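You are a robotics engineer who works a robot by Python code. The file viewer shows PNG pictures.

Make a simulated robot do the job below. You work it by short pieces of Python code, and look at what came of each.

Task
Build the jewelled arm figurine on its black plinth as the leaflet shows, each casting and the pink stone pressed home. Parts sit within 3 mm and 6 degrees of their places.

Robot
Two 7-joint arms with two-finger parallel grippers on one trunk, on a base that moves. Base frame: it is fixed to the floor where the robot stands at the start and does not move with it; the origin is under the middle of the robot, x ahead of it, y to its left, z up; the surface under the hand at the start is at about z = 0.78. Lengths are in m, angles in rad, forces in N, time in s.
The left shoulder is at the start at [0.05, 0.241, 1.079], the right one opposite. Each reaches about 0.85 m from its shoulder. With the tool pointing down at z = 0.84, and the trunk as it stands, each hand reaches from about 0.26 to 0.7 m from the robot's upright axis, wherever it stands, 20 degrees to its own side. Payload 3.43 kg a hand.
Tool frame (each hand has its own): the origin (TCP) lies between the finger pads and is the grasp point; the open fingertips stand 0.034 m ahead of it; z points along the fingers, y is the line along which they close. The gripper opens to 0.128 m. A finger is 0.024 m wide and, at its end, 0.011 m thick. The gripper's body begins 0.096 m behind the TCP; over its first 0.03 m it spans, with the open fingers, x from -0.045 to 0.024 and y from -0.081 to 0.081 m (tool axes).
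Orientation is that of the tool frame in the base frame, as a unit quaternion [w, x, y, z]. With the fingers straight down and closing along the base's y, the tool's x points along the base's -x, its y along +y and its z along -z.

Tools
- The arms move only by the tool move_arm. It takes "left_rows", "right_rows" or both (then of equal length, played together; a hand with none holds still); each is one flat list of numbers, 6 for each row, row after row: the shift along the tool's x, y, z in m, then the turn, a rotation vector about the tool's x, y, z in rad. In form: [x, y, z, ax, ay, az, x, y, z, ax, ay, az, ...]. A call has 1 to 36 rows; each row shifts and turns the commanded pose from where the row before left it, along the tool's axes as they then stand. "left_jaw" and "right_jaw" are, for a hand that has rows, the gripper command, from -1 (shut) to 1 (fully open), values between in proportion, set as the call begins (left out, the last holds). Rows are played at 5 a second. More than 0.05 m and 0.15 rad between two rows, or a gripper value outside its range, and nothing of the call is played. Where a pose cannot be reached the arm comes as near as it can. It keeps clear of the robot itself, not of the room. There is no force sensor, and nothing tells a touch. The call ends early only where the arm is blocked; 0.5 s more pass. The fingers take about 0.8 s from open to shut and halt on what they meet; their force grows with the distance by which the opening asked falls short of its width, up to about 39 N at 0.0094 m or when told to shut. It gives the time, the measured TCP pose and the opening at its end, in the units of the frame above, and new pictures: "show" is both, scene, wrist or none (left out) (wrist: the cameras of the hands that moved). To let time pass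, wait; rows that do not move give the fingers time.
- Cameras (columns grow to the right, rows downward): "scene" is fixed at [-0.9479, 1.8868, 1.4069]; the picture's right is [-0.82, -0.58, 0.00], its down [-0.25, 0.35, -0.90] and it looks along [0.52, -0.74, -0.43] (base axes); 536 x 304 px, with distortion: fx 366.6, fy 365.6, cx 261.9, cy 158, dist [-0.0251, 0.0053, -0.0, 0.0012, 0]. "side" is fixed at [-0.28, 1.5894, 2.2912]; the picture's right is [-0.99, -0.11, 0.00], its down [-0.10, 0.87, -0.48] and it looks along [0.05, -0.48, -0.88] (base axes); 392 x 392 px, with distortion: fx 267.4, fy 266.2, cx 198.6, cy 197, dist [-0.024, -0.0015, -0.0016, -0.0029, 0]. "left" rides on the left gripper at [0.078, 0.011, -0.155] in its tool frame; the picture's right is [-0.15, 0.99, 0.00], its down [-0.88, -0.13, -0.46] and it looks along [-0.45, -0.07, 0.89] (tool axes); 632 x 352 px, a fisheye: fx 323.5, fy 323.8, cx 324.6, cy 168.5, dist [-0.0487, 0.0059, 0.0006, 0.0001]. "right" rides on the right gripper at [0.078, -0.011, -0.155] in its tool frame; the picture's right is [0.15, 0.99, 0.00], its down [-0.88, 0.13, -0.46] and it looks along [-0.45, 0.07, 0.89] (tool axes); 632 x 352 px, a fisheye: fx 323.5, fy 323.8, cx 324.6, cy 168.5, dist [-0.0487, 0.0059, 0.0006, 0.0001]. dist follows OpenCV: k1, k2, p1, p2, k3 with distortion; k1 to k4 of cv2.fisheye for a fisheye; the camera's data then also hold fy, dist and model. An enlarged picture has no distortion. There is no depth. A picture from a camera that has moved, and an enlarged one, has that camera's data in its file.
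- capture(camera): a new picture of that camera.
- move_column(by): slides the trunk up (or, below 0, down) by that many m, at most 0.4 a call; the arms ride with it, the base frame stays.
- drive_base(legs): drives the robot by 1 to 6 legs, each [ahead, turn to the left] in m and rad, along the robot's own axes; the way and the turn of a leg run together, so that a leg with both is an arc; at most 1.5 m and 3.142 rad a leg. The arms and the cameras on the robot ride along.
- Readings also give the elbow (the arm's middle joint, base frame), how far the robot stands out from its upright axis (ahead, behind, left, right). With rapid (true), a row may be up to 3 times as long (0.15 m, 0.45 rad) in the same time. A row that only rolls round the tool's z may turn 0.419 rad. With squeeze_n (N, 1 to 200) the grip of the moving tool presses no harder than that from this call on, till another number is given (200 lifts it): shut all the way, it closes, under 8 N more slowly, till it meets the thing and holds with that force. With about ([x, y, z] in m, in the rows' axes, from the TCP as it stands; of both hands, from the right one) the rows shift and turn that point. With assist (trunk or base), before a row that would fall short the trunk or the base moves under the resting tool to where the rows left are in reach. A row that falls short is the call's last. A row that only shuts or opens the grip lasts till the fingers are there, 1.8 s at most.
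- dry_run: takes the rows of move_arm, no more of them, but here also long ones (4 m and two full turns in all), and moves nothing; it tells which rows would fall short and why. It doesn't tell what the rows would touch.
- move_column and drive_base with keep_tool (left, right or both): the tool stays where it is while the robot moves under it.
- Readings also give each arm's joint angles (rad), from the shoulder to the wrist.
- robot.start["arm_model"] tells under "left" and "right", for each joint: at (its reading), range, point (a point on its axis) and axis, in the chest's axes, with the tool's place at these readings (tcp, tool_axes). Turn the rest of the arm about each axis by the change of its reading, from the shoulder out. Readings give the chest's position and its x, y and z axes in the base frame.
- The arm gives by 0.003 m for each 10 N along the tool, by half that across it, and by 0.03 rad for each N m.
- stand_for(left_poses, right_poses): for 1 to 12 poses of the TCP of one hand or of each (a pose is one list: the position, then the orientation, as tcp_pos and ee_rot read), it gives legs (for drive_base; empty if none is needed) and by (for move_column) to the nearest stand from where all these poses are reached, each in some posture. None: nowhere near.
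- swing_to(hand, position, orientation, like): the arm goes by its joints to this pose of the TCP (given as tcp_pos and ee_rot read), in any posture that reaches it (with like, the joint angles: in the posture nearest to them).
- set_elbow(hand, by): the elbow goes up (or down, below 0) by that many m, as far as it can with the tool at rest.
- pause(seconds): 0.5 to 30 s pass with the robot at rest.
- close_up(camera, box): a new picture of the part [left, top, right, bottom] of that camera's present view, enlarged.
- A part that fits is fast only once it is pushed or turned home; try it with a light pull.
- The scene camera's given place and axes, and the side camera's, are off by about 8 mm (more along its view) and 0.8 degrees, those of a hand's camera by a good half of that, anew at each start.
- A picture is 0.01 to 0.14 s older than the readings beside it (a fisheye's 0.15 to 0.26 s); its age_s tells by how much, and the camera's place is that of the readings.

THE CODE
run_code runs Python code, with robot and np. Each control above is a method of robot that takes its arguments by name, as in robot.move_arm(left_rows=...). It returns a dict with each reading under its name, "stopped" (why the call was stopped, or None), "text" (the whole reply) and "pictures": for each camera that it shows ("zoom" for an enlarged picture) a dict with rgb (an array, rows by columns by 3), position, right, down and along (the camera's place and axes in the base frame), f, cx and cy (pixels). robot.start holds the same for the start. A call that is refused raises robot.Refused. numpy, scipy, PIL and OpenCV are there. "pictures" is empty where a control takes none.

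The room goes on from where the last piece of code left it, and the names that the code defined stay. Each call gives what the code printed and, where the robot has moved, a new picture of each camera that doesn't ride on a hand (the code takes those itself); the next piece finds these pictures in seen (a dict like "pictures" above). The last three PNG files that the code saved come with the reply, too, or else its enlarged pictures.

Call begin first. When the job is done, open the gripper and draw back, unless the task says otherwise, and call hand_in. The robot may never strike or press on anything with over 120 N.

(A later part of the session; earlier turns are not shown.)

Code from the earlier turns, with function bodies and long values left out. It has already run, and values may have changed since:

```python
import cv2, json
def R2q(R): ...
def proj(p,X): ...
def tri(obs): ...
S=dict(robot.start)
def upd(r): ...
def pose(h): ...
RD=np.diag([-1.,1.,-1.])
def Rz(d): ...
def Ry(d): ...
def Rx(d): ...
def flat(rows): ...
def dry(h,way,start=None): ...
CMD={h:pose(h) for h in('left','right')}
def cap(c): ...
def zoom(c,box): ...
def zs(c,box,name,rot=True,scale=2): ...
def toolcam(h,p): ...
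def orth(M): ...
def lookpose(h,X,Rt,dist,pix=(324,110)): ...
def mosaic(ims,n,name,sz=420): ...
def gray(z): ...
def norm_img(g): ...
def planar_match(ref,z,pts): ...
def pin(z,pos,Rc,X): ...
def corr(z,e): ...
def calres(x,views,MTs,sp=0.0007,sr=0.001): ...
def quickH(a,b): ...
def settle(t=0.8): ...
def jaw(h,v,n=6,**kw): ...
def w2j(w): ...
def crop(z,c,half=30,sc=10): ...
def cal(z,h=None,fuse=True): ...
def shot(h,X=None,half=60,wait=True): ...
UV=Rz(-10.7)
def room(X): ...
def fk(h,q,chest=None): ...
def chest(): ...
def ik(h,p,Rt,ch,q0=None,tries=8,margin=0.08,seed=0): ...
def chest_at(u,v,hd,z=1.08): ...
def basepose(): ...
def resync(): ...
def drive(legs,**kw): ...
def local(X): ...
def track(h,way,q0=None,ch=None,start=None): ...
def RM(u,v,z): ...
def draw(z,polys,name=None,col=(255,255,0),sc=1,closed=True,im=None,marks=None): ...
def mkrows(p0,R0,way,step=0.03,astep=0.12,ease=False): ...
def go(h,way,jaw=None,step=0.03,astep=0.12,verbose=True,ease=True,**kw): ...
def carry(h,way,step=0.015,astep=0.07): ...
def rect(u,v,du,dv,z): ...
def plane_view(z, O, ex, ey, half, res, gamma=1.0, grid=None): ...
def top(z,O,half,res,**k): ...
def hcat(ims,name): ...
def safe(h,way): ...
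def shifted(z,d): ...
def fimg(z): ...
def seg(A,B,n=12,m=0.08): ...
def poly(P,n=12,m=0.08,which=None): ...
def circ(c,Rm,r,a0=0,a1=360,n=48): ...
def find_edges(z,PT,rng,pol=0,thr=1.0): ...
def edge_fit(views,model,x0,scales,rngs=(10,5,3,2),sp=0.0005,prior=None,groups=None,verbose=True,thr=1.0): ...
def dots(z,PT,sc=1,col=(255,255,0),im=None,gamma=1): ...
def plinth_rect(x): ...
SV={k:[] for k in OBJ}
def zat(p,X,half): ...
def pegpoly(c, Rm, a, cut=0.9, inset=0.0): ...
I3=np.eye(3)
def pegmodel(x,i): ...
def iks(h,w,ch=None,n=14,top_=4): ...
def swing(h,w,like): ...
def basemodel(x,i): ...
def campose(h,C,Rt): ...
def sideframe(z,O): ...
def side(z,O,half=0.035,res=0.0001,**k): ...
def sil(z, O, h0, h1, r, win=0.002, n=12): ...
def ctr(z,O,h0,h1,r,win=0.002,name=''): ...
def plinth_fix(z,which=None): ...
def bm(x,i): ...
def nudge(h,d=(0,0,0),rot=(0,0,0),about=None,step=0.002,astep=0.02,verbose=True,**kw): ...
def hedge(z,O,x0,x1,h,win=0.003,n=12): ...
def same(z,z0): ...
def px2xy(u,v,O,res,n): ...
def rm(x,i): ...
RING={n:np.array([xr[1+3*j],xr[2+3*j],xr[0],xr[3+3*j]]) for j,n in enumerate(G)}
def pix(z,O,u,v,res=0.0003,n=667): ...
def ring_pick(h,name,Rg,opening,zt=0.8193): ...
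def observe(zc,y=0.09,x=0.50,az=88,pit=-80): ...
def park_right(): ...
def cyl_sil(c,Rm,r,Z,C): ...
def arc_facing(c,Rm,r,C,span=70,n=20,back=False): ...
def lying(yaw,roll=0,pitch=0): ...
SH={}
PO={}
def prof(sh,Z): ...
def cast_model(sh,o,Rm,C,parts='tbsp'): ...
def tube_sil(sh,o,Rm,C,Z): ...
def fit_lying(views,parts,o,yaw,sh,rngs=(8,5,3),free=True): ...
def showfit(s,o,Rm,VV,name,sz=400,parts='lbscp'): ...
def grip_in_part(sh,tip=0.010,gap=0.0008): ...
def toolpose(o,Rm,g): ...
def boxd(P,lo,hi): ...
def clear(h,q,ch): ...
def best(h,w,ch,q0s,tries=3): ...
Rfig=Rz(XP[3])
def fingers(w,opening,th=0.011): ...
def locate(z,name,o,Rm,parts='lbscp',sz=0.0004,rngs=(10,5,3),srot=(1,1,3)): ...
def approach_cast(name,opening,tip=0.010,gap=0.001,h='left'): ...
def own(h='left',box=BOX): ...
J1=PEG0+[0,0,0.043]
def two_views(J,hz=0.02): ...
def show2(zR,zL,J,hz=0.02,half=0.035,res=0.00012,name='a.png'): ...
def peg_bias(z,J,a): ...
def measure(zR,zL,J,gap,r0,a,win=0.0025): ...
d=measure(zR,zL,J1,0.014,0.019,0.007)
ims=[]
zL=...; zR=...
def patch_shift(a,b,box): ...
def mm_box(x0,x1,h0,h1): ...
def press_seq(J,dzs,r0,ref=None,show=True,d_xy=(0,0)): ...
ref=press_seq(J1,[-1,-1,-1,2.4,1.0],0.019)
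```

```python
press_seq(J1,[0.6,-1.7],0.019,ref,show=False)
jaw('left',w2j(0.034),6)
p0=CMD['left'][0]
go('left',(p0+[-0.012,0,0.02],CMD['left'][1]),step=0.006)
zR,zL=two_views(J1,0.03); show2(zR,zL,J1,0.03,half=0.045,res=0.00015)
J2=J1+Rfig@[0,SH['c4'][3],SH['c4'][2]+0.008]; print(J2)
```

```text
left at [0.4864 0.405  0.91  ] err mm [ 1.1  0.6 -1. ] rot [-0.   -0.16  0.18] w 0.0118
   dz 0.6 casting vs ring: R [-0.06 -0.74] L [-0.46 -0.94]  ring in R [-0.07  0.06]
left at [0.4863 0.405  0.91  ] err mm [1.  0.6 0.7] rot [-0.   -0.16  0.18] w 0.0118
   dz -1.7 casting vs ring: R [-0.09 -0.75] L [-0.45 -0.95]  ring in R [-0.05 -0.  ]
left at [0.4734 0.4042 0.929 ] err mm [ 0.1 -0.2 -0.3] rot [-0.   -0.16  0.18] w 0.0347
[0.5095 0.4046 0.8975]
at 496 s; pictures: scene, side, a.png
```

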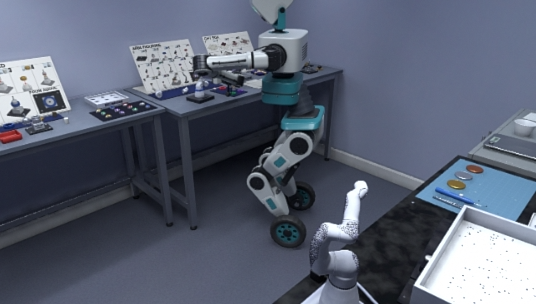

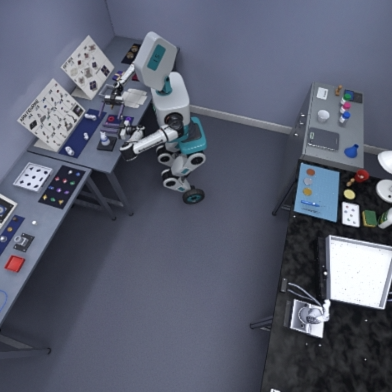

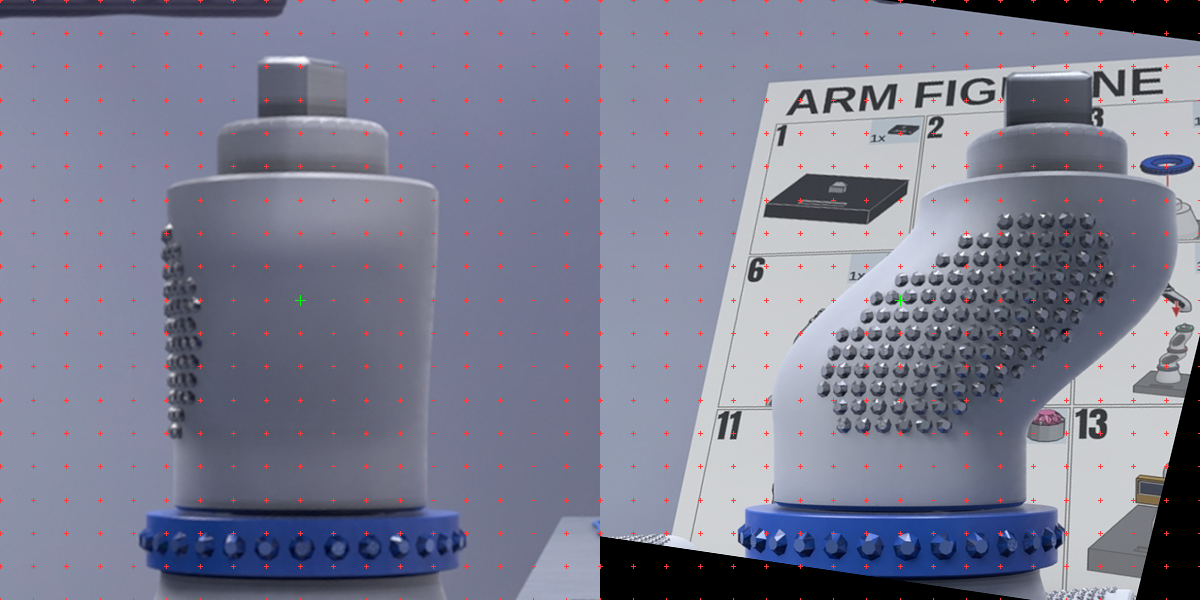

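```python
def lwatch(zc,J,az=-35,dist=0.31,pit=-90):
    return campose('left',np.r_[J[:2]-dist*np.array([np.cos(np.radians(az)),np.sin(np.radians(az))]),zc],Rz(az)@Ry(pit)@RD)
wl=lwatch(0.89,J2); print(wl[0])
way=[(CMD['left'][0]+[-0.01,0,0.03],CMD['left'][1]),wl]
print(safe('left',way),best('left',wl,chest(),[S['left_joint angles']]))
RR=Rz(88.5)@RD
c=RING['red']; wayr=[(np.array([0.50,0.19,0.95]),Rz(88)@Ry(-45)@RD),(np.r_[c[:2],0.90],RR),(np.r_[c[:2],0.819],RR),(np.r_[c[:2],0.96],RR),(J2+[0,0,0.06],RR),(J2+[0,0,0.026],RR)]
print(safe('right',wayr))
for o_ in track('right',wayr): print(o_ and (o_[0],o_[1],room(o_[2])))
```

```text
[0.376  0.4842 0.9675]
True (0.15, (0.201, 0.227), array([ 0.38,  1.21, -0.75,  2.37, -0.31, -0.03,  1.41]), array([-0.21,  0.76,  0.98]))
True
(0.47, array([ 1.2954,  1.3911, -1.1522,  2.0391, -1.1155,  1.0582,  2.5163]), array([ 0.3499, -0.1519,  1.0705]))
(0.17, array([ 1.81  ,  0.8413, -1.7227,  1.731 , -1.4098,  1.5728,  2.8287]), array([ 0.4294, -0.0064,  1.1322]))
(0.16, array([ 1.5465,  0.8517, -1.6253,  1.7422, -1.599 ,  1.5018,  2.8428]), array([ 0.4334, -0.0066,  1.0762]))
(0.2, array([ 1.9832,  0.8105, -1.7768,  1.6774, -1.2812,  1.6377,  2.7983]), array([ 0.4212, -0.0034,  1.1702]))
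(0.09, array([ 2.006 ,  0.1402, -1.9102,  1.1976, -1.0702,  1.4935,  2.914 ]), array([0.3879, 0.1942, 1.2071]))
(0.06, array([ 1.9419,  0.1532, -1.9092,  1.2362, -1.1303,  1.4453,  2.9428]), array([0.3961, 0.1944, 1.1886]))
at 496 s; pictures: scene, side
```

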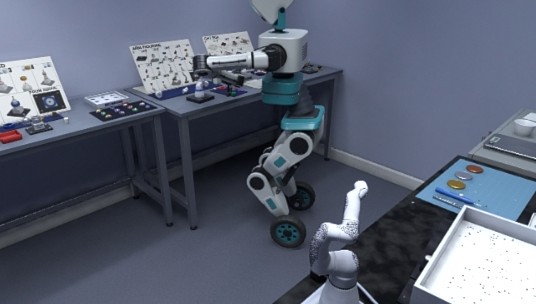

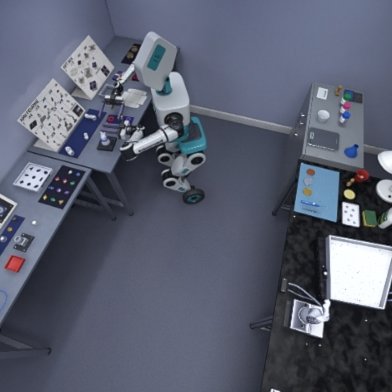

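```python
go('left',way,jaw=w2j(0.02),step=0.02)
RR=Rz(235)@RD
wayr=[(np.array([0.50,0.19,0.96]),Rz(100)@Ry(-45)@RD),(np.r_[c[:2],0.92],Rz(160)@RD),(np.r_[c[:2],0.88],RR)]
assert safe('right',wayr+[(np.r_[c[:2],0.819],RR),(np.r_[c[:2],0.96],RR),(J2+[0,0,0.06],RR),(J2+[0,0,0.026],RR)])
go('right',wayr); print(S['right_joint angles'])
z0,z1=ring_pick('right','red',RR,0.060)
hcat([z0['rgb'],z1['rgb']],'a.png')
```

```text
left at [0.3759 0.4841 0.9657] err mm [-0.1 -0.1 -1.8] rot [ 0.05 -0.1   0.03] w 0.0207
right at [0.5396 0.1904 0.8814] err mm [0.5 0.1 1.4] rot [ 0.05 -0.1   0.18] w 0.1279
[1.705, 0.85, -1.637, 1.737, -1.478, 1.592, 0.278]
right at [0.5387 0.1898 0.8536] err mm [-0.4 -0.5 -0.7] rot [ 0.   -0.26  0.03] w 0.06
fit [0.5399 0.1918 0.0213] med px 0.01 n 60 shift mm []
right at [0.5403 0.192  0.8188] err mm [ 0.7 -0.5 -0.5] rot [ 0.   -0.26  0.03] w 0.06
width 0.0418
right at [0.5394 0.1918 0.8319] err mm [-0.2 -0.7  0.6] rot [ 0.06 -0.36  0.03] w 0.0418
at 518 s; pictures: scene, side, a.png
```

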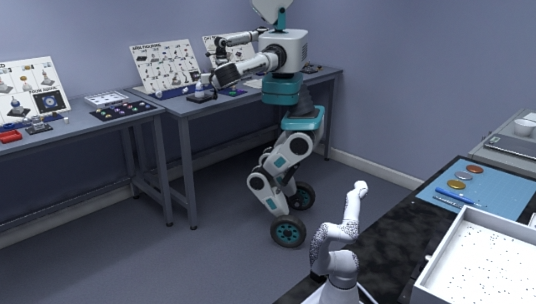

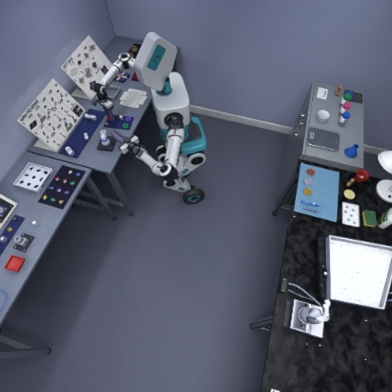

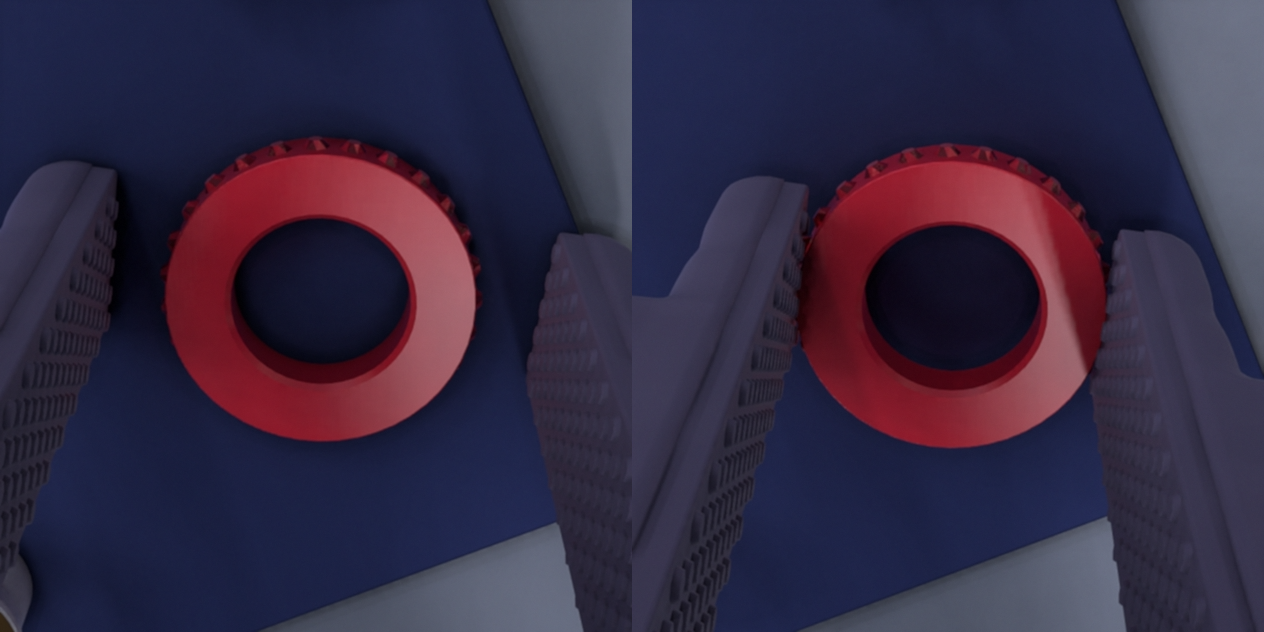

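```python
carry('right',[(np.r_[CMD['right'][0][:2],0.96],RR),(J2+[0,0,0.07],RR)])
go('right',(J2+[0,0,0.048],RR),step=0.006)
zL=shot('left',J2+[0,0,0.005],45); zR=shot('right',J2+[0,0,0.01],70,wait=False)
hcat([side(zL,J2+[0,0,0.005],res=0.00012,grid=0.005,gamma=0.8),top(zR,J2,0.035,0.00012,grid=0.005)],'a.png')
```

```text
right at [0.5417 0.1919 0.9592] err mm [ 2.1 -0.6 -0.8] rot [0.   0.   0.18] w 0.0418
right at [0.5096 0.4038 0.9666] err mm [ 0.1 -0.8 -0.9] rot [ 0.06 -0.36  0.18] w 0.0418
right at [0.5091 0.4044 0.9453] err mm [-0.4 -0.2 -0.2] rot [ 0.06 -0.36  0.03] w 0.0418
at 528 s; pictures: scene, side, a.png
```

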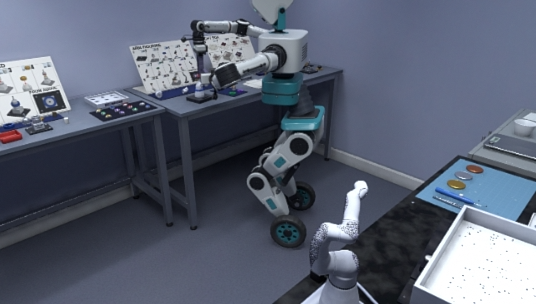

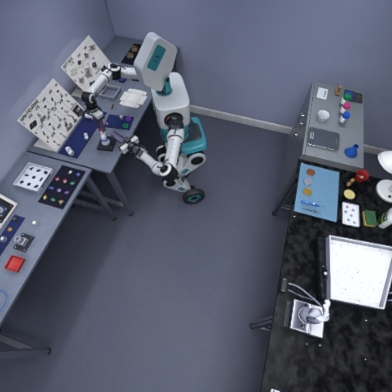

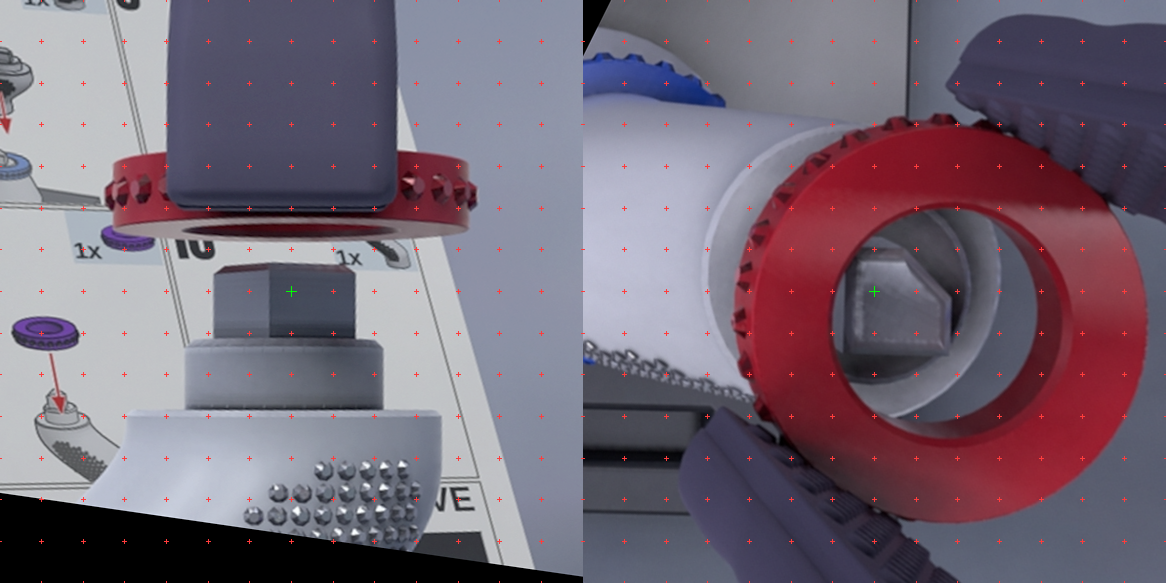

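```python
def ring_offset(zSide,zOwn,J,rr,rc,a,hb,r1):
    # hb: height of the ring's bottom over J (collar top)
    e1=sil(zSide,J,hb+0.0005,hb+0.002,rr,0.0025); e1b=sil(zSide,J,hb+0.0062,hb+0.0074,rr,0.0025); e2=sil(zSide,J,-0.0065,-0.003,rc,0.0025)
    print('side ring',e1*1000,e1b*1000,'collar',e2*1000); s1=(e1.mean()+e1b.mean())/2-e2.mean()
    x1,_=edge_fit([zOwn],lambda x,i:circ([x[0],x[1],J[2]+hb+0.008],I3,x[2],n=60),[*J[:2],rr],[1e-3]*3,sp=0,rngs=(14,5,3))
    m2=lambda x,i:np.r_[arc_facing(np.r_[x[:2],J[2]-0.008],I3,r1,zOwn['position'],50,24),poly(pegpoly(np.r_[x[:2],J[2]+0.0078],Rfig,a),6,0.15)]
    x2,_=edge_fit([zOwn],m2,J[:2],[1e-3]*2,sp=0,rngs=(10,5,3))
    ex=sideframe(zOwn,J)[0][:2]; s2=(x1[:2]-x2)@ex
    d=np.linalg.solve(np.array([sideframe(zSide,J)[0][:2],ex]),[s1,s2])*1000; print('ring - collar',d,'own view alone',(x1[:2]-x2)*1000)
    return d,dots(zOwn,np.r_[m2(x2,0),circ([x1[0],x1[1],J[2]+hb+0.008],I3,x1[2],n=60)])
d,im=ring_offset(zL,zR,J2,0.0215,0.012,0.0063,0.0125,0.0187)
nudge('right',(-d[0],-d[1],-10),step=0.002)
ims=[im[66:566,66:566]]
for dz in(-5,-5.5):
    nudge('right',(0,0,dz),step=0.001)
    zL=shot('left',J2+[0,0,0.005],45); ims.append(side(zL,J2+[0,0,0.005],res=0.00014,grid=0.005,gamma=0.8))
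hcat(ims,'a.png')
```

```text
side ring [-21.36  21.18] [-21.38  21.18] collar [-12.76  11.02]
fit [0.5105 0.4043 0.0221] med px 0.89 n 54 shift mm []
fit [0.5101 0.4046] med px 1.16 n 49 shift mm []
ring - collar [ 0.0396 -0.9791] own view alone [ 0.4337 -0.3192]
right at [0.5113 0.4056 0.936 ] err mm [1.8 0.  0.5] rot [ 0.06 -0.36  0.03] w 0.0418
right at [0.5106 0.4044 0.9313] err mm [ 1.1 -1.2  0.8] rot [ 0.06 -0.36  0.18] w 0.0418
right at [0.5106 0.4047 0.925 ] err mm [ 1.1 -0.9 -0. ] rot [ 0.06 -0.36  0.03] w 0.0418
at 536 s; pictures: scene, side, a.png
```

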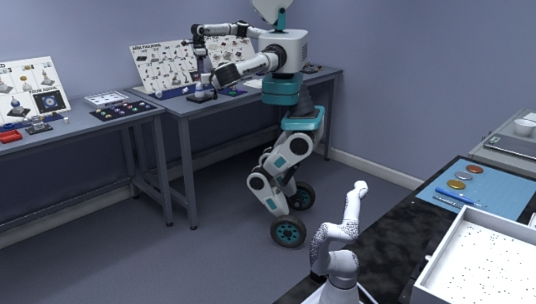

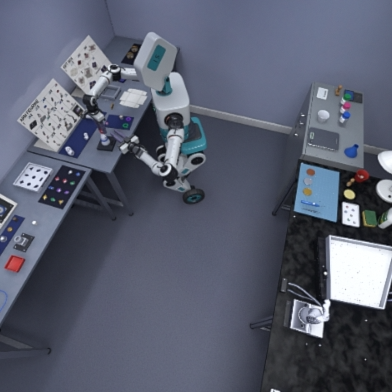

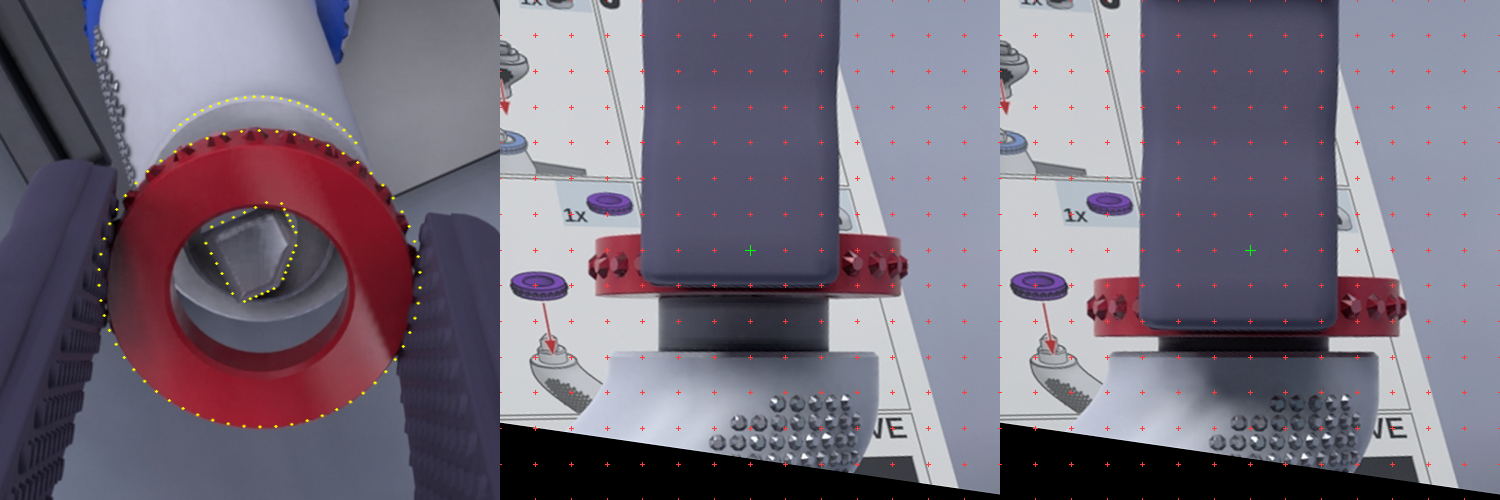

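```python
nudge('right',(0.2,0.25,-3.2),step=0.001); nudge('right',(0,0,0.8),step=0.001)
zL=shot('left',J2+[0,0,0.005],45); ims=[side(zL,J2+[0,0,0.005],res=0.00014,grid=0.005,gamma=0.8)]
jaw('right',w2j(0.06),6); nudge('right',(0,0,45),step=0.01)
zL=shot('left',J2+[0,0,0.005],45); ims.append(side(zL,J2+[0,0,0.005],res=0.00014,grid=0.005,gamma=0.8))
zR=shot('right',J2,60,wait=False); ims.append(top(zR,J2,0.035,0.00014,grid=0.005))
hcat(ims,'a.png')
```

```text
right at [0.5092 0.4051 0.9235] err mm [-0.5 -0.7  1.7] rot [ 0.01 -0.51  0.18] w 0.0418
right at [0.5092 0.405  0.9236] err mm [-0.5 -0.8  1. ] rot [ 0.06 -0.36  0.03] w 0.0418
right at [0.5091 0.405  0.9673] err mm [-0.6 -0.8 -0.3] rot [ 0.06 -0.36  0.03] w 0.0601
at 544 s; pictures: scene, side, a.png
```

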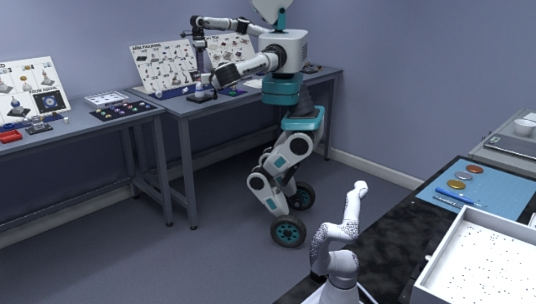

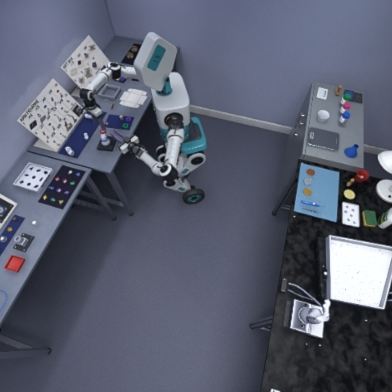

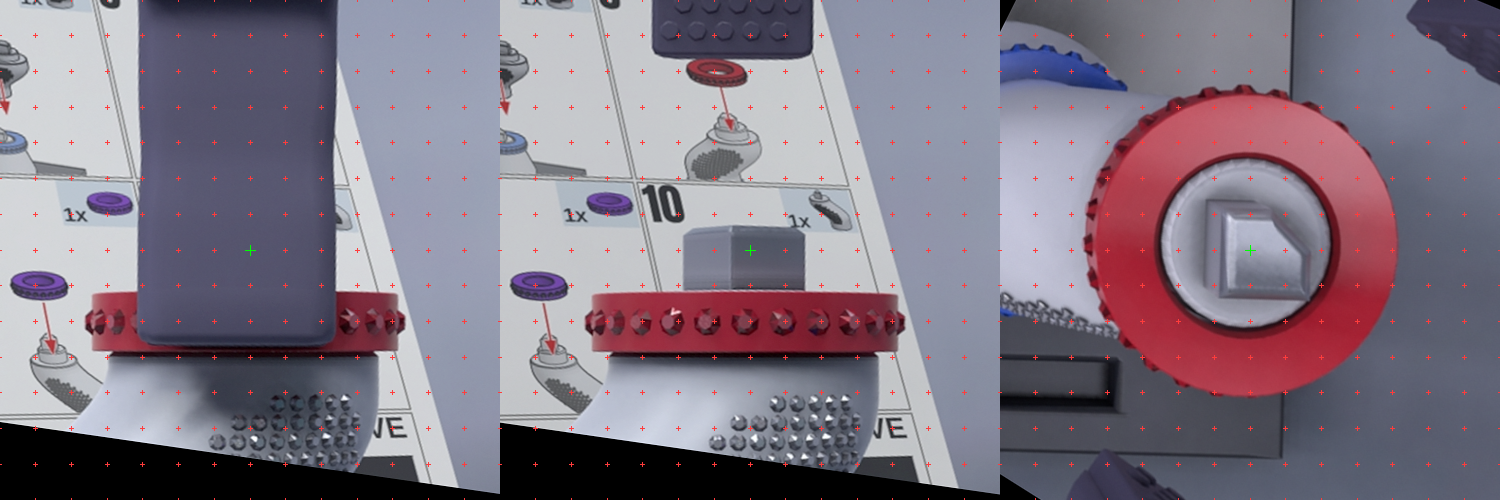

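```python
RHOME=(RM(0.43,0.10,1.0),Rz(130)@Ry(-30)@RD)
wr=[(CMD['right'][0]+[0,-0.05,0.04],RR),(RM(0.43,0.15,1.0),Rz(160)@RD),RHOME]
assert safe('right',wr); go('right',wr); print(S['right_joint angles'])
LHOME=(RM(0.42,0.66,1.03),Rz(-10)@Ry(-25)@RD)
wl=[(RM(0.33,0.62,1.05),Rz(-25)@Ry(-70)@RD),LHOME]
assert safe('left',wl); go('left',wl,jaw=1); print(S['left_joint angles'])
r=drive([[0,-21],[0.085,0],[0,-20]],keep_tool='both'); print(S['left_joint angles'],S['right_joint angles'],room(CMD['left'][0]),room(CMD['right'][0]))
```

```text
right at [0.4413 0.0171 0.999 ] err mm [ 0.2 -1.3 -1. ] rot [ 0.24  0.08 -0.02] w 0.0601
[1.932, 1.506, -1.56, 1.801, -0.899, 1.887, 1.731]
left at [0.5335 0.5723 1.0295] err mm [-1.7  1.8 -0.5] rot [-0.26 -0.26 -0.04] w 0.128
[2.269, 0.431, -2.164, 1.375, 2.143, -1.049, 0.218]
stopped: None base (array([0.0496, 0.2641]), np.float64(-4.988815282742836)) [0.549, 0.28, 0.614, 0.484]
[2.979, 1.751, -2.201, 2.248, 1.627, -1.946, 0.641] [1.854, 0.684, -1.599, 1.58, -0.817, 1.73, 1.597] [0.4197 0.6589 1.0309] [0.4304 0.0986 0.9987]
at 564 s; pictures: scene, side
```

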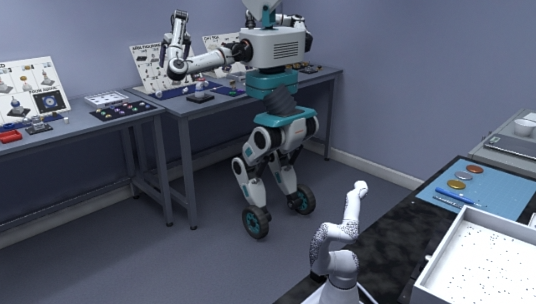

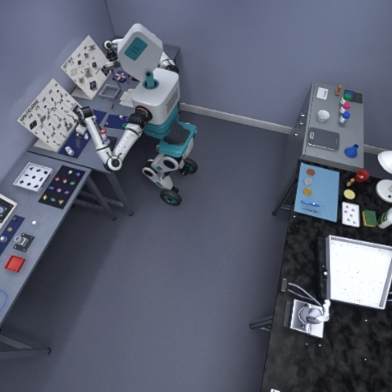

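```python
T=RM(0.645,0.655,0.80)
def survey(name,T,specs,half=65):
    out=[]
    for Rt,dist in specs:
        w=lookpose('left',T,Rt,dist,(324,120))
        if not safe('left',w): continue
        go('left',w,verbose=False); out.append(shot('left',T,half)); print(room(w[0]),S['left_joint angles'])
    return out
go('left',(RM(0.55,0.66,0.96),UV@Ry(-20)@RD)); print(S['left_joint angles'])
SV['c6']=survey('c6',T,[(UV@Ry(-15)@RD,0.28),(UV@Ry(-5)@RD@Rz(-70),0.28),(UV@Ry(0)@RD,0.26),(UV@Ry(-5)@RD@Rz(80),0.28)])
O6=T
hcat([plane_view(z,O6,-UV[:,1],UV[:,0],0.055,0.00025,grid=0.01) for z in SV['c6']],'a.png')
```

```text
left at [0.6625 0.5459 0.9614] err mm [-0.5 -0.5  1.4] rot [ 0.12 -0.03  0.11] w 0.128
[2.421, 1.374, -2.197, 1.866, 1.593, -1.429, 0.545]
[0.6063 0.6571 0.904 ] [2.129, 1.169, -2.155, 1.595, 1.66, -1.267, 0.464]
[0.6298 0.6459 0.9096] [2.032, 0.953, -2.117, 1.288, 1.836, -1.407, 1.564]
[0.6408 0.6562 0.8915] [1.908, 0.866, -2.044, 1.075, 1.862, -1.491, 0.236]
[0.6357 0.6657 0.9101] [1.922, 0.972, -1.96, 1.21, 1.759, -1.473, -1.107]
at 581 s; pictures: scene, side, a.png
```

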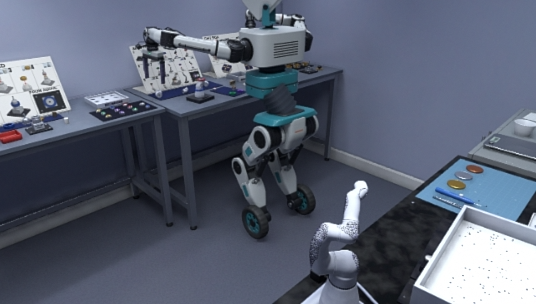

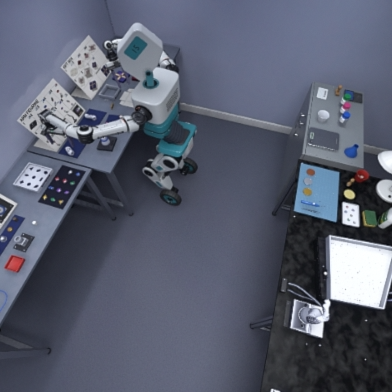

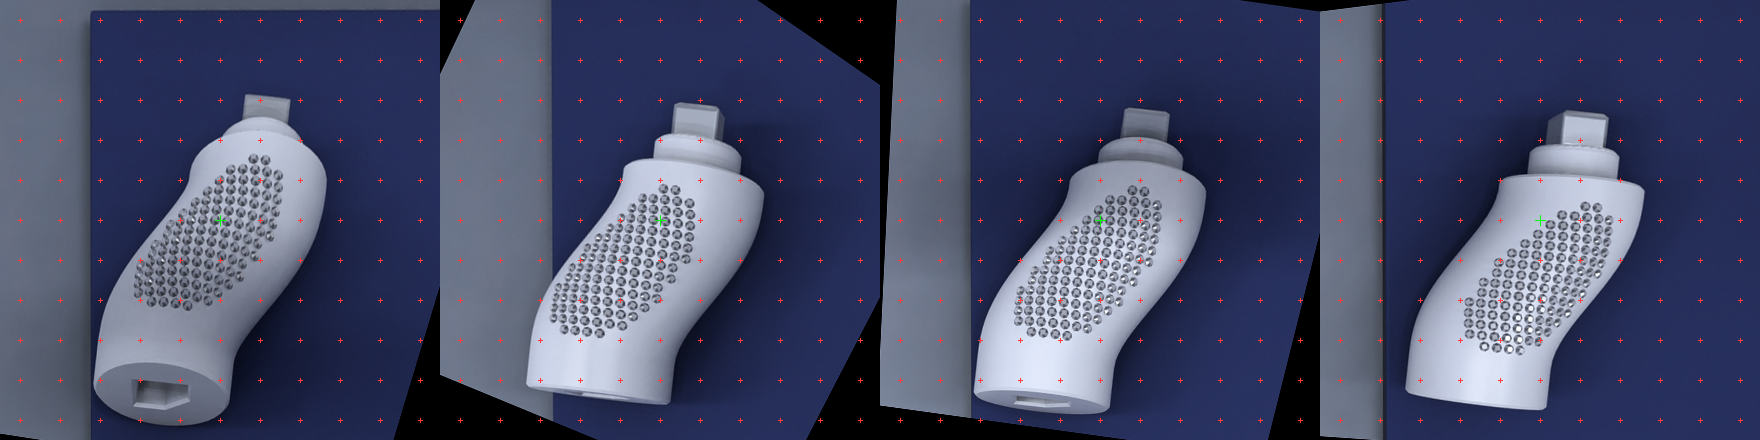

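```python
o6=O6+UV@[(220-398)*0.00025,(220-160)*0.00025,0.0015]
s,o,Rm,VV=fit_lying(SV['c6'],['lbB','lbscp','lbp','lbscp'],o6,-10.7-6.5,np.array([0.0173,0.0168,0.055,-0.018,0,1,0.011,0.008,0.0055]),rngs=(16,10,5,3))
SH['c6']=s;PO['c6']=(o,Rm); showfit(s,o,Rm,VV,'a.png')
```

```text
fit [  0.7138   0.5468   0.8002 -16.8364   0.4376  -0.9224   0.017    0.017    0.0568  -0.0181   0.0105   0.0055] med px 0.36 n 272 shift mm [-0.6  0.3  0.1  0.1  0.1 -1.   0.8  0.  -0.1 -0.2 -1.3  1.2]
shape mm [  17.0263   17.045    56.7619  -18.0525    0.     1000.       10.5339    8.        5.4579]
at 581 s; pictures: a.png
```

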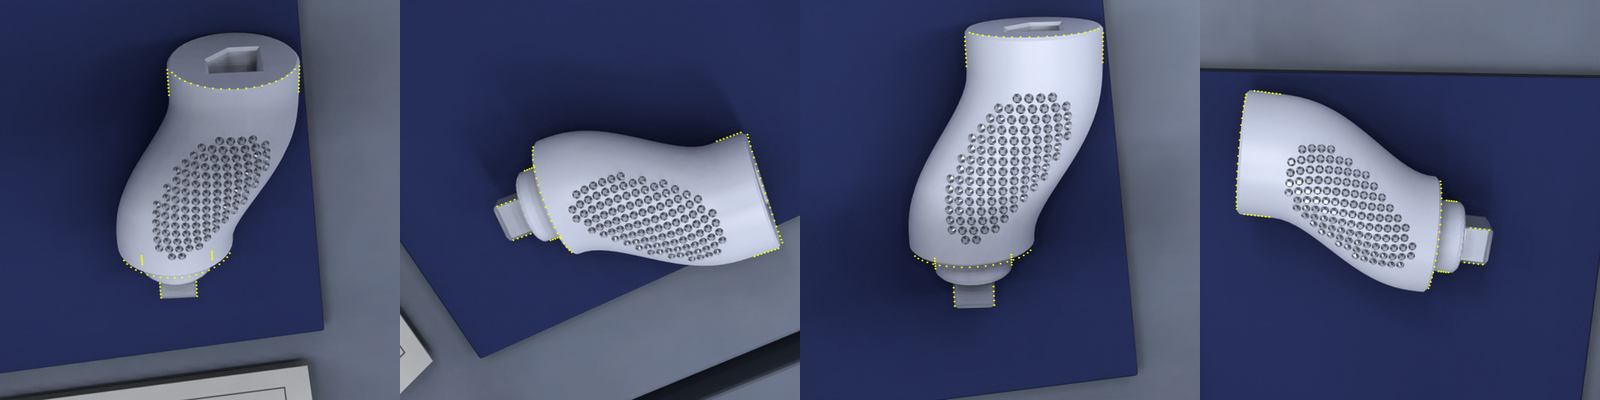

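```python
def pre_pick(name,opening,tip=0.010):
    o,Rm=PO[name]; yaw=np.degrees(np.arctan2(Rm[1,2],Rm[0,2])); pg,Rg=toolpose(o,lying(yaw),grip_in_part(SH[name],tip,0.001))
    assert safe('left',[(pg+[0,0,0.06],Rg),(pg,Rg)]); print(room(pg)); go('left',(pg+[0,0,0.06],Rg),jaw=w2j(opening))
pre_pick('c6',0.032,0.009)
z,o2,R2=approach_cast('c6',0.032,tip=0.009)
a=dots(z,cast_model(SH['c6'],o2,R2,z['position'],'lbscp')); hcat([a],'b.png')
def close_test():
    za=own(); jaw('left',-1,8,squeeze_n=200); print(S['left_width']); zb=own()
    nudge('left',(0,0,8),step=0.002); zc=own(); settle(3); zd=own()
    mosaic([za['rgb'],zb['rgb'],zc['rgb'],zd['rgb']],4,'a.png',400); print(S['left_width'])
close_test()
```

```text
[0.6752 0.6436 0.8252]
left at [0.7845 0.5077 0.8857] err mm [1.5 0.7 0.5] rot [-0.02 -0.11  0.16] w 0.032
left at [0.7841 0.507  0.8535] err mm [ 1.1 -0.   0.3] rot [ 0.21 -0.15  0.16] w 0.032
fit [-0.0003  0.0007 -0.0001  0.2783  0.9217  0.0319] med px 0.45 n 80 shift mm []
to go [ -1.473    0.3266 -28.8105] yaw -17.114443084024682
left at [0.7826 0.5096 0.8246] err mm [1.1 2.2 0.2] rot [ 0.2  -0.1  -0.12] w 0.032
fit [-0.0003  0.0014  0.0001  0.1187 -0.0253 -0.0316] med px 0.17 n 46 shift mm []
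to go [ 0.2944 -0.7649  1.453 ] yaw -16.962316813494052
left at [0.7827 0.5094 0.8249] err mm [0.9 2.8 0.5] rot [ 0.29 -0.23 -0.12] w 0.032
fit [-0.0005  0.0002 -0.      0.2572  0.8959  0.0695] med px 0.45 n 76 shift mm []
left [-0.7254 -0.2254 -0.6425]
0.0103
left at [0.7828 0.5077 0.8334] err mm [1.  1.1 1. ] rot [ 0.18 -0.21 -0.12] w 0.0103
0.0103
at 601 s; pictures: scene, side, b.png, a.png
```

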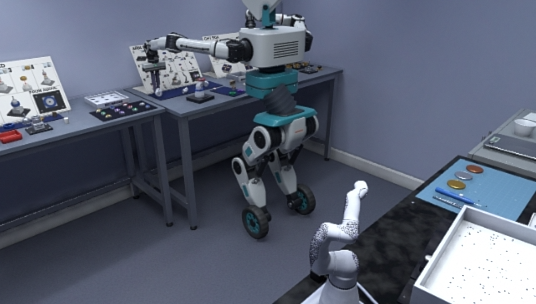

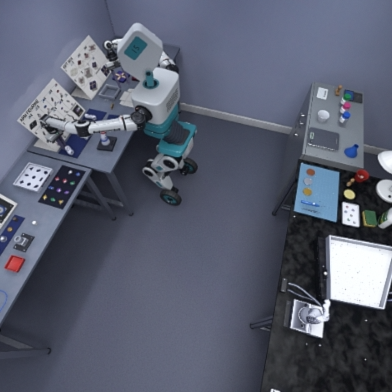

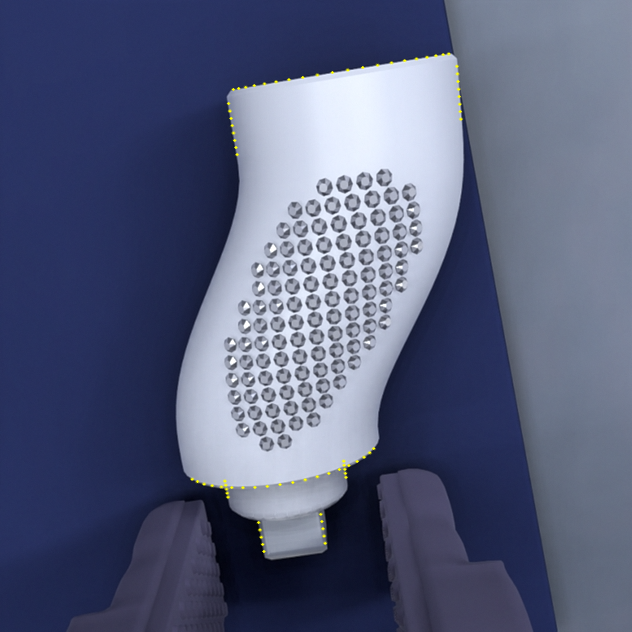

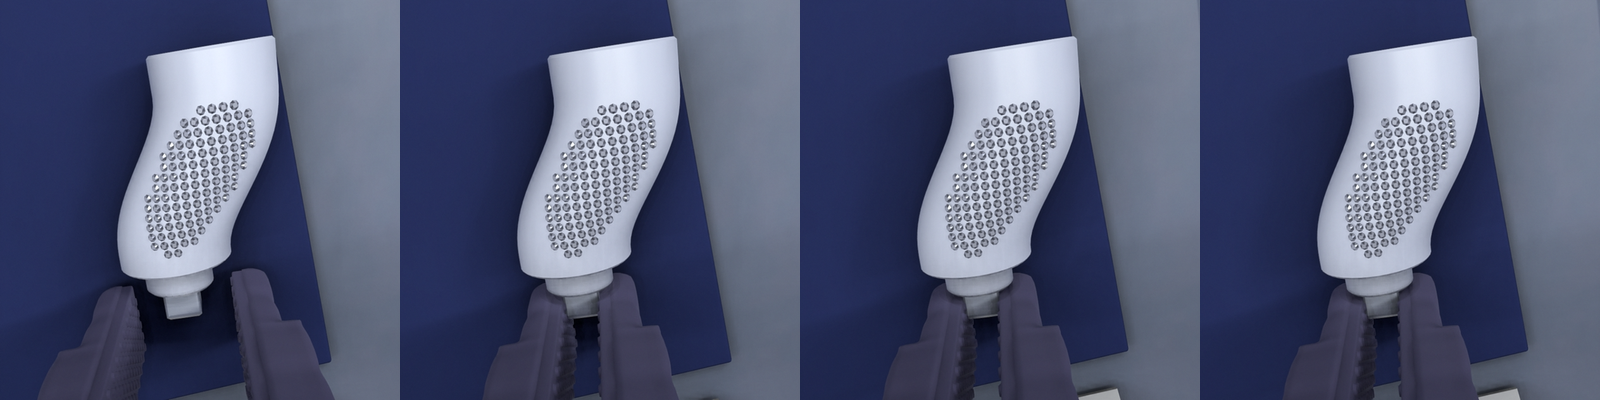

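```python
way=[(CMD['left'][0]+[-0.01,0,0.04],CMD['left'][1]),(RM(0.61,0.63,0.94),UV@Ry(-55)@RD)]
assert safe('left',way); carry('left',way); print(S['left_joint angles'],room(S['left_elbow']))
def to_stand(u,v,hd,**kw):
    (u0,v0),h0=basepose(); d=np.array([u-u0,v-v0]); L_=np.linalg.norm(d); legs=[]
    if L_>0.012:
        a=np.degrees(np.arctan2(d[1],d[0]))
        if abs(a)>90: a=a-180*np.sign(a); L_=-L_
        if abs(a-h0)>0.7: legs.append([0,a-h0])
        legs.append([L_,0]); h0=a
    if abs(hd-h0)>0.7: legs.append([0,hd-h0])
    print('legs',legs); r=drive(legs,**kw); print(S['left_width'],S['left_joint angles'],S['right_joint angles'],room(CMD['left'][0]),room(CMD['right'][0]))
to_stand(-0.045,0.245,33,keep_tool='both')
```

```text
left at [0.7735 0.5079 0.873 ] err mm [1.7 1.3 0.6] rot [ 0.29 -0.23 -0.12] w 0.0103
left at [0.718  0.5063 0.9401] err mm [1.6 0.5 0.1] rot [ 0.15  0.21 -0.23] w 0.0102
[1.991, 1.546, -2.026, 2.154, 0.806, -0.862, 0.988] [0.1754 0.808  1.0891]
legs [[0, np.float64(17.10277216104727)], [np.float64(-0.0974589304809944), 0], [0, np.float64(20.886043121695565)]]
stopped: None base (array([-0.0443,  0.2451]), np.float64(33.505860930527504)) [0.798, 0.28, 0.318, 0.604]
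0.0102 [1.674, 0.077, -1.866, 0.813, 1.637, -0.487, 0.251] [1.93, 1.541, -1.557, 1.791, -0.916, 1.899, 1.728] [0.6106 0.633  0.9403] [0.4309 0.1007 0.9991]
at 616 s; pictures: scene, side
```

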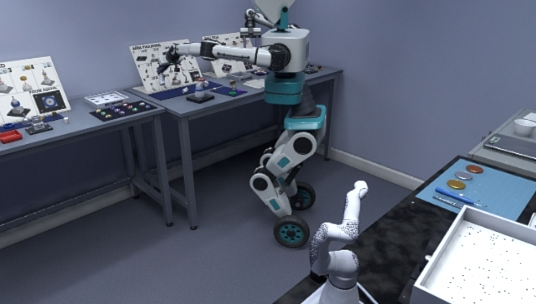

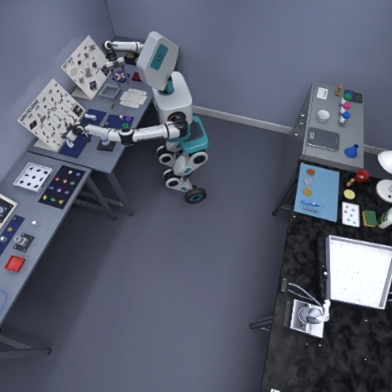

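```python
g=grip_in_part(SH['c6'],0.009,0.001); pw,Rw=toolpose(J2,Rfig,g); print(pw)
way=[(np.array([0.56,0.50,1.01]),Rw),(pw+[0,0.0,0.04],Rw)]
assert safe('left',way+[(pw,Rw)])
for w_ in way: carry('left',w_); print(room(S['left_elbow']),S['left_joint angles'])
wr=[(RM(0.42,0.14,1.0),Rz(90)@Ry(-70)@RD)]; assert safe('right',wr); go('right',wr,jaw=1)
observe(0.905,y=0.07); print(S['right_joint angles'])
nudge('left',(0,0,-25),step=0.005)
zR,zL=two_views(J2); show2(zR,zL,J2); d=measure(zR,zL,J2,0.015,0.017,0.0063,0.0035)
```

```text
[0.4841 0.3872 0.9753]
left at [0.5585 0.5006 1.0102] err mm [-1.5  0.6  0.2] rot [ 0.16 -0.   -0.14] w 0.0102
[-0.0053  0.7522  1.0353] [1.375, 0.602, -1.597, 1.944, -0.251, -0.925, 1.653]
left at [0.4816 0.3867 1.0167] err mm [-2.5 -0.5  1.4] rot [ 0.24 -0.17 -0.22] w 0.0102
[0.0535 0.712  1.0181] [1.358, 0.367, -1.627, 2.189, -0.237, -1.401, 1.56]
right at [0.4383 0.061  1.    ] err mm [-0.4  1.4  0. ] rot [ 0.08 -0.17 -0.32] w 0.1278
right at [0.4937 0.2362 0.9557] err mm [-0.7 -0.2  1.3] rot [ 0.08 -0.   -0.01] w 0.1278
elbow [ 0.337  -0.1596  1.0769]
[1.7, 1.485, -1.991, 2.025, -0.031, 0.578, 1.351]
left at [0.4829 0.3878 0.9914] err mm [-1.2  0.6  1.1] rot [ 0.16 -0.16 -0.3 ] w 0.0102
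R peg edges [-6.5  5.8] centre -0.35 width 12.30
R cast edges [-19.14  14.4 ] centre -2.37 width 33.54
L peg edges [-6.14  6.56] centre 0.21 width 12.70
L cast edges [-16.76  18.74] centre 0.99 width 35.50
casting - peg (mm) [-2.0518 -0.6284]
at 633 s; pictures: scene, side, a.png
```

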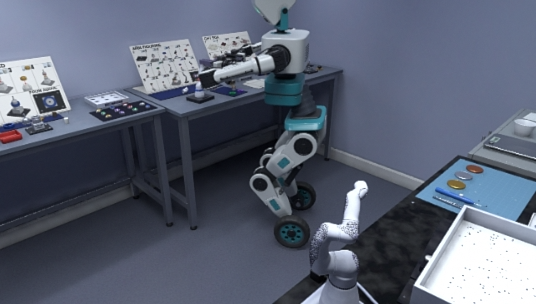

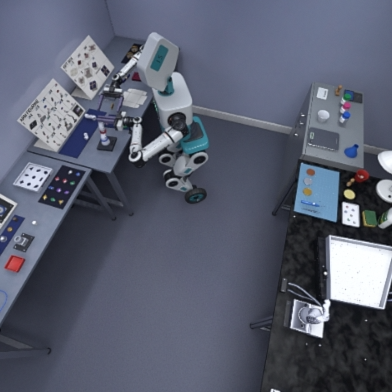

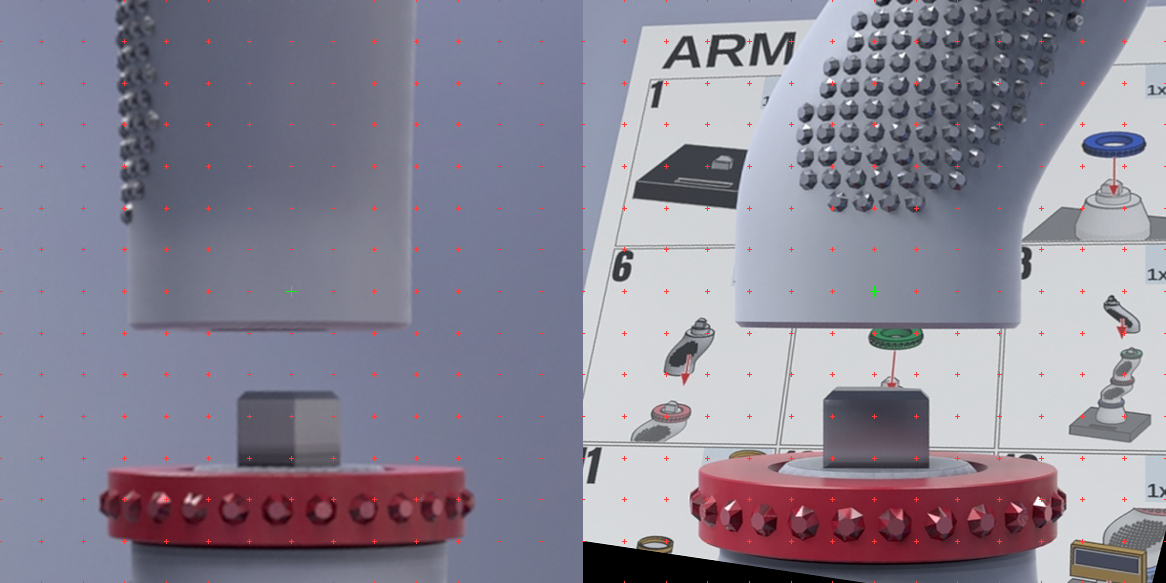

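```python
nudge('left',(2.0,-0.1,-5.5),step=0.002)
zR,zL=two_views(J2); show2(zR,zL,J2); d=measure(zR,zL,J2,0.0105,0.017,0.0063,0.0012)
```

```text
left at [0.4851 0.387  0.9857] err mm [-1.  -0.1  0.9] rot [ 0.32 -0.09  0.02] w 0.0102
R peg edges [-6.5  5.8] centre -0.35 width 12.30
R cast edges [-17.52  15.98] centre -0.77 width 33.50
L peg edges [-5.6   7.06] centre 0.73 width 12.66
L cast edges [-16.3   17.38] centre 0.54 width 33.68
casting - peg (mm) [-0.4029  0.3496]
at 635 s; pictures: scene, side, a.png
```

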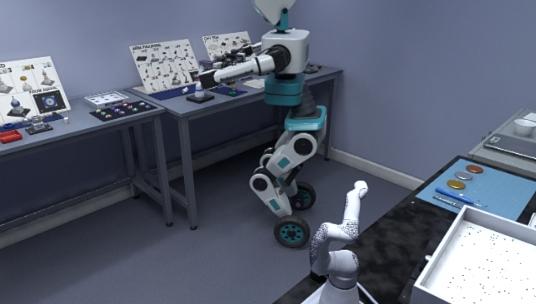

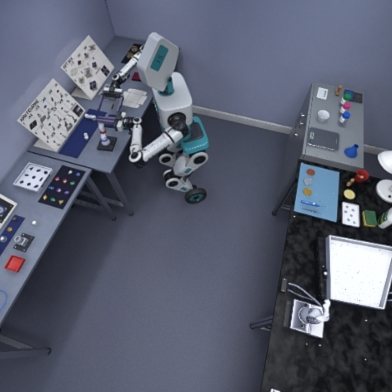

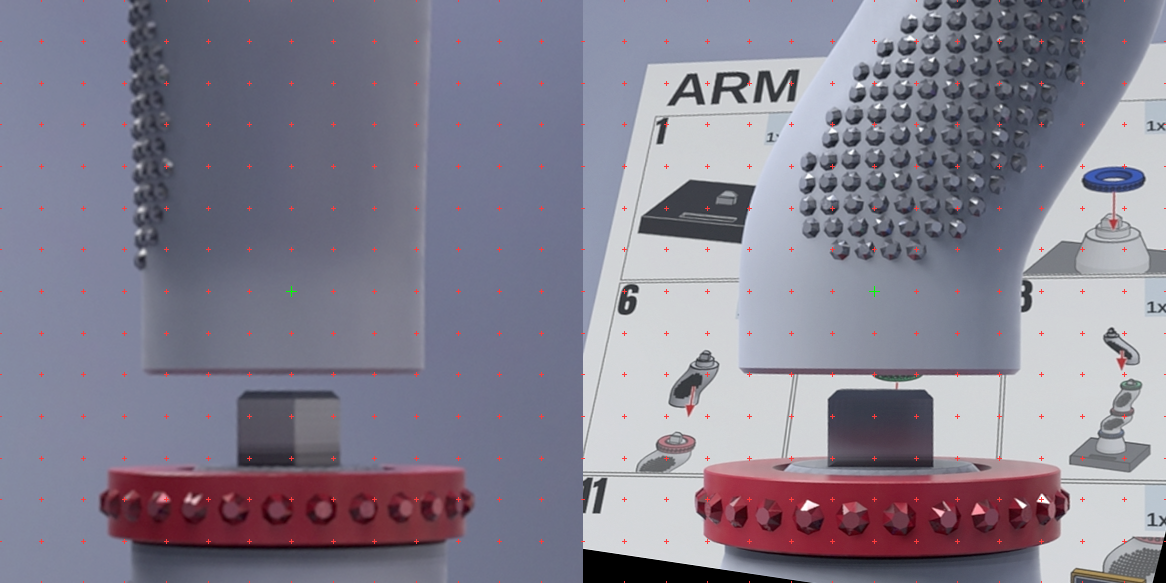

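```python
def descend(J,d,dzs):
    ims=[]
    nudge('left',(-d[0],-d[1],-0.8),step=0.001)
    for dz in dzs:
        nudge('left',(0,0,dz),step=0.001)
        zR,zL=two_views(J,0.01); ims.append(np.concatenate([side(z,J+[0,0,0.008],half=0.028,res=0.00014,grid=0.005,gamma=0.8)[60:340] for z in(zR,zL)],0))
    hcat(ims,'a.png')
descend(J2,d,(-4.2,-5.5))
```

```text
left at [0.4857 0.3878 0.9844] err mm [-0.8  1.   0.4] rot [ 0.16 -0.   -0.14] w 0.0102
left at [0.4862 0.3877 0.9802] err mm [-0.3  0.9  0.4] rot [ 0.16 -0.   -0.3 ] w 0.0102
left at [0.4865 0.3874 0.9763] err mm [0.  0.6 2. ] rot [ 0.24 -0.08 -0.06] w 0.0102
at 641 s; pictures: scene, side, a.png
```

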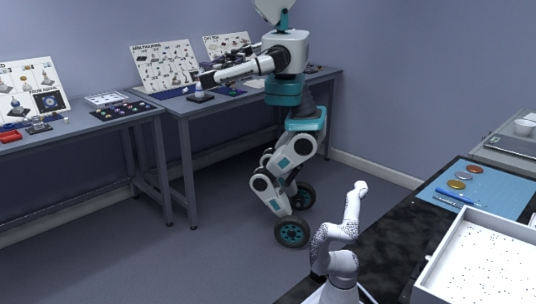

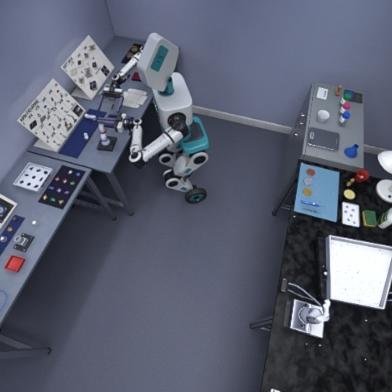

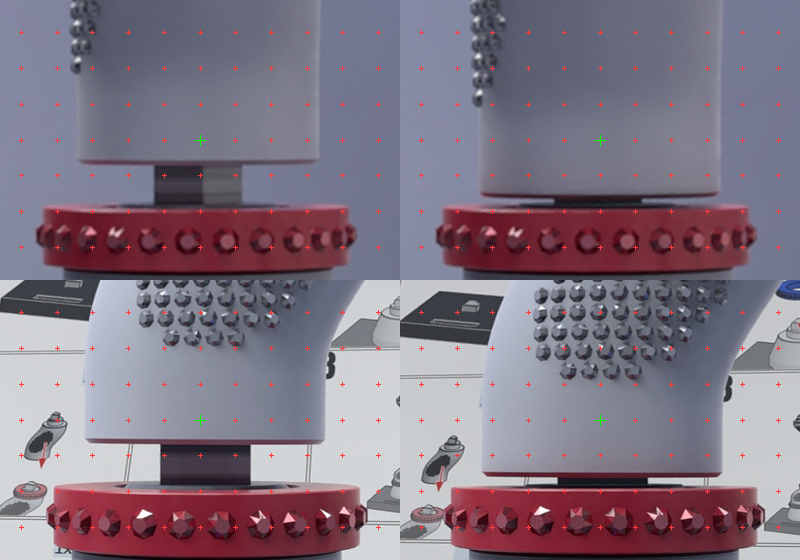

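```python
ref=press_seq(J2,[-1,-1,-1],0.017)
```

```text
left at [0.4852 0.3868 0.9754] err mm [-1.3  0.   2.1] rot [ 0.24 -0.   -0.22] w 0.0102
   dz -1 casting vs ring: R [-0.24 -0.86] L [ 0.25 -0.89]  ring in R [-0.04 -0.07]
left at [0.485  0.3869 0.9754] err mm [-1.5  0.1  3.1] rot [ 0.16 -0.16 -0.14] w 0.0102
   dz -1 casting vs ring: R [-0.26 -0.89] L [ 0.22 -0.88]  ring in R [-0.03 -0.11]
left at [0.4849 0.3869 0.9753] err mm [-1.6  0.1  4. ] rot [ 0.08 -0.33 -0.06] w 0.0102
   dz -1 casting vs ring: R [-0.3  -0.87] L [ 0.28 -1.01]  ring in R [-0.17 -0.04]
at 649 s; pictures: scene, side, a.png
```

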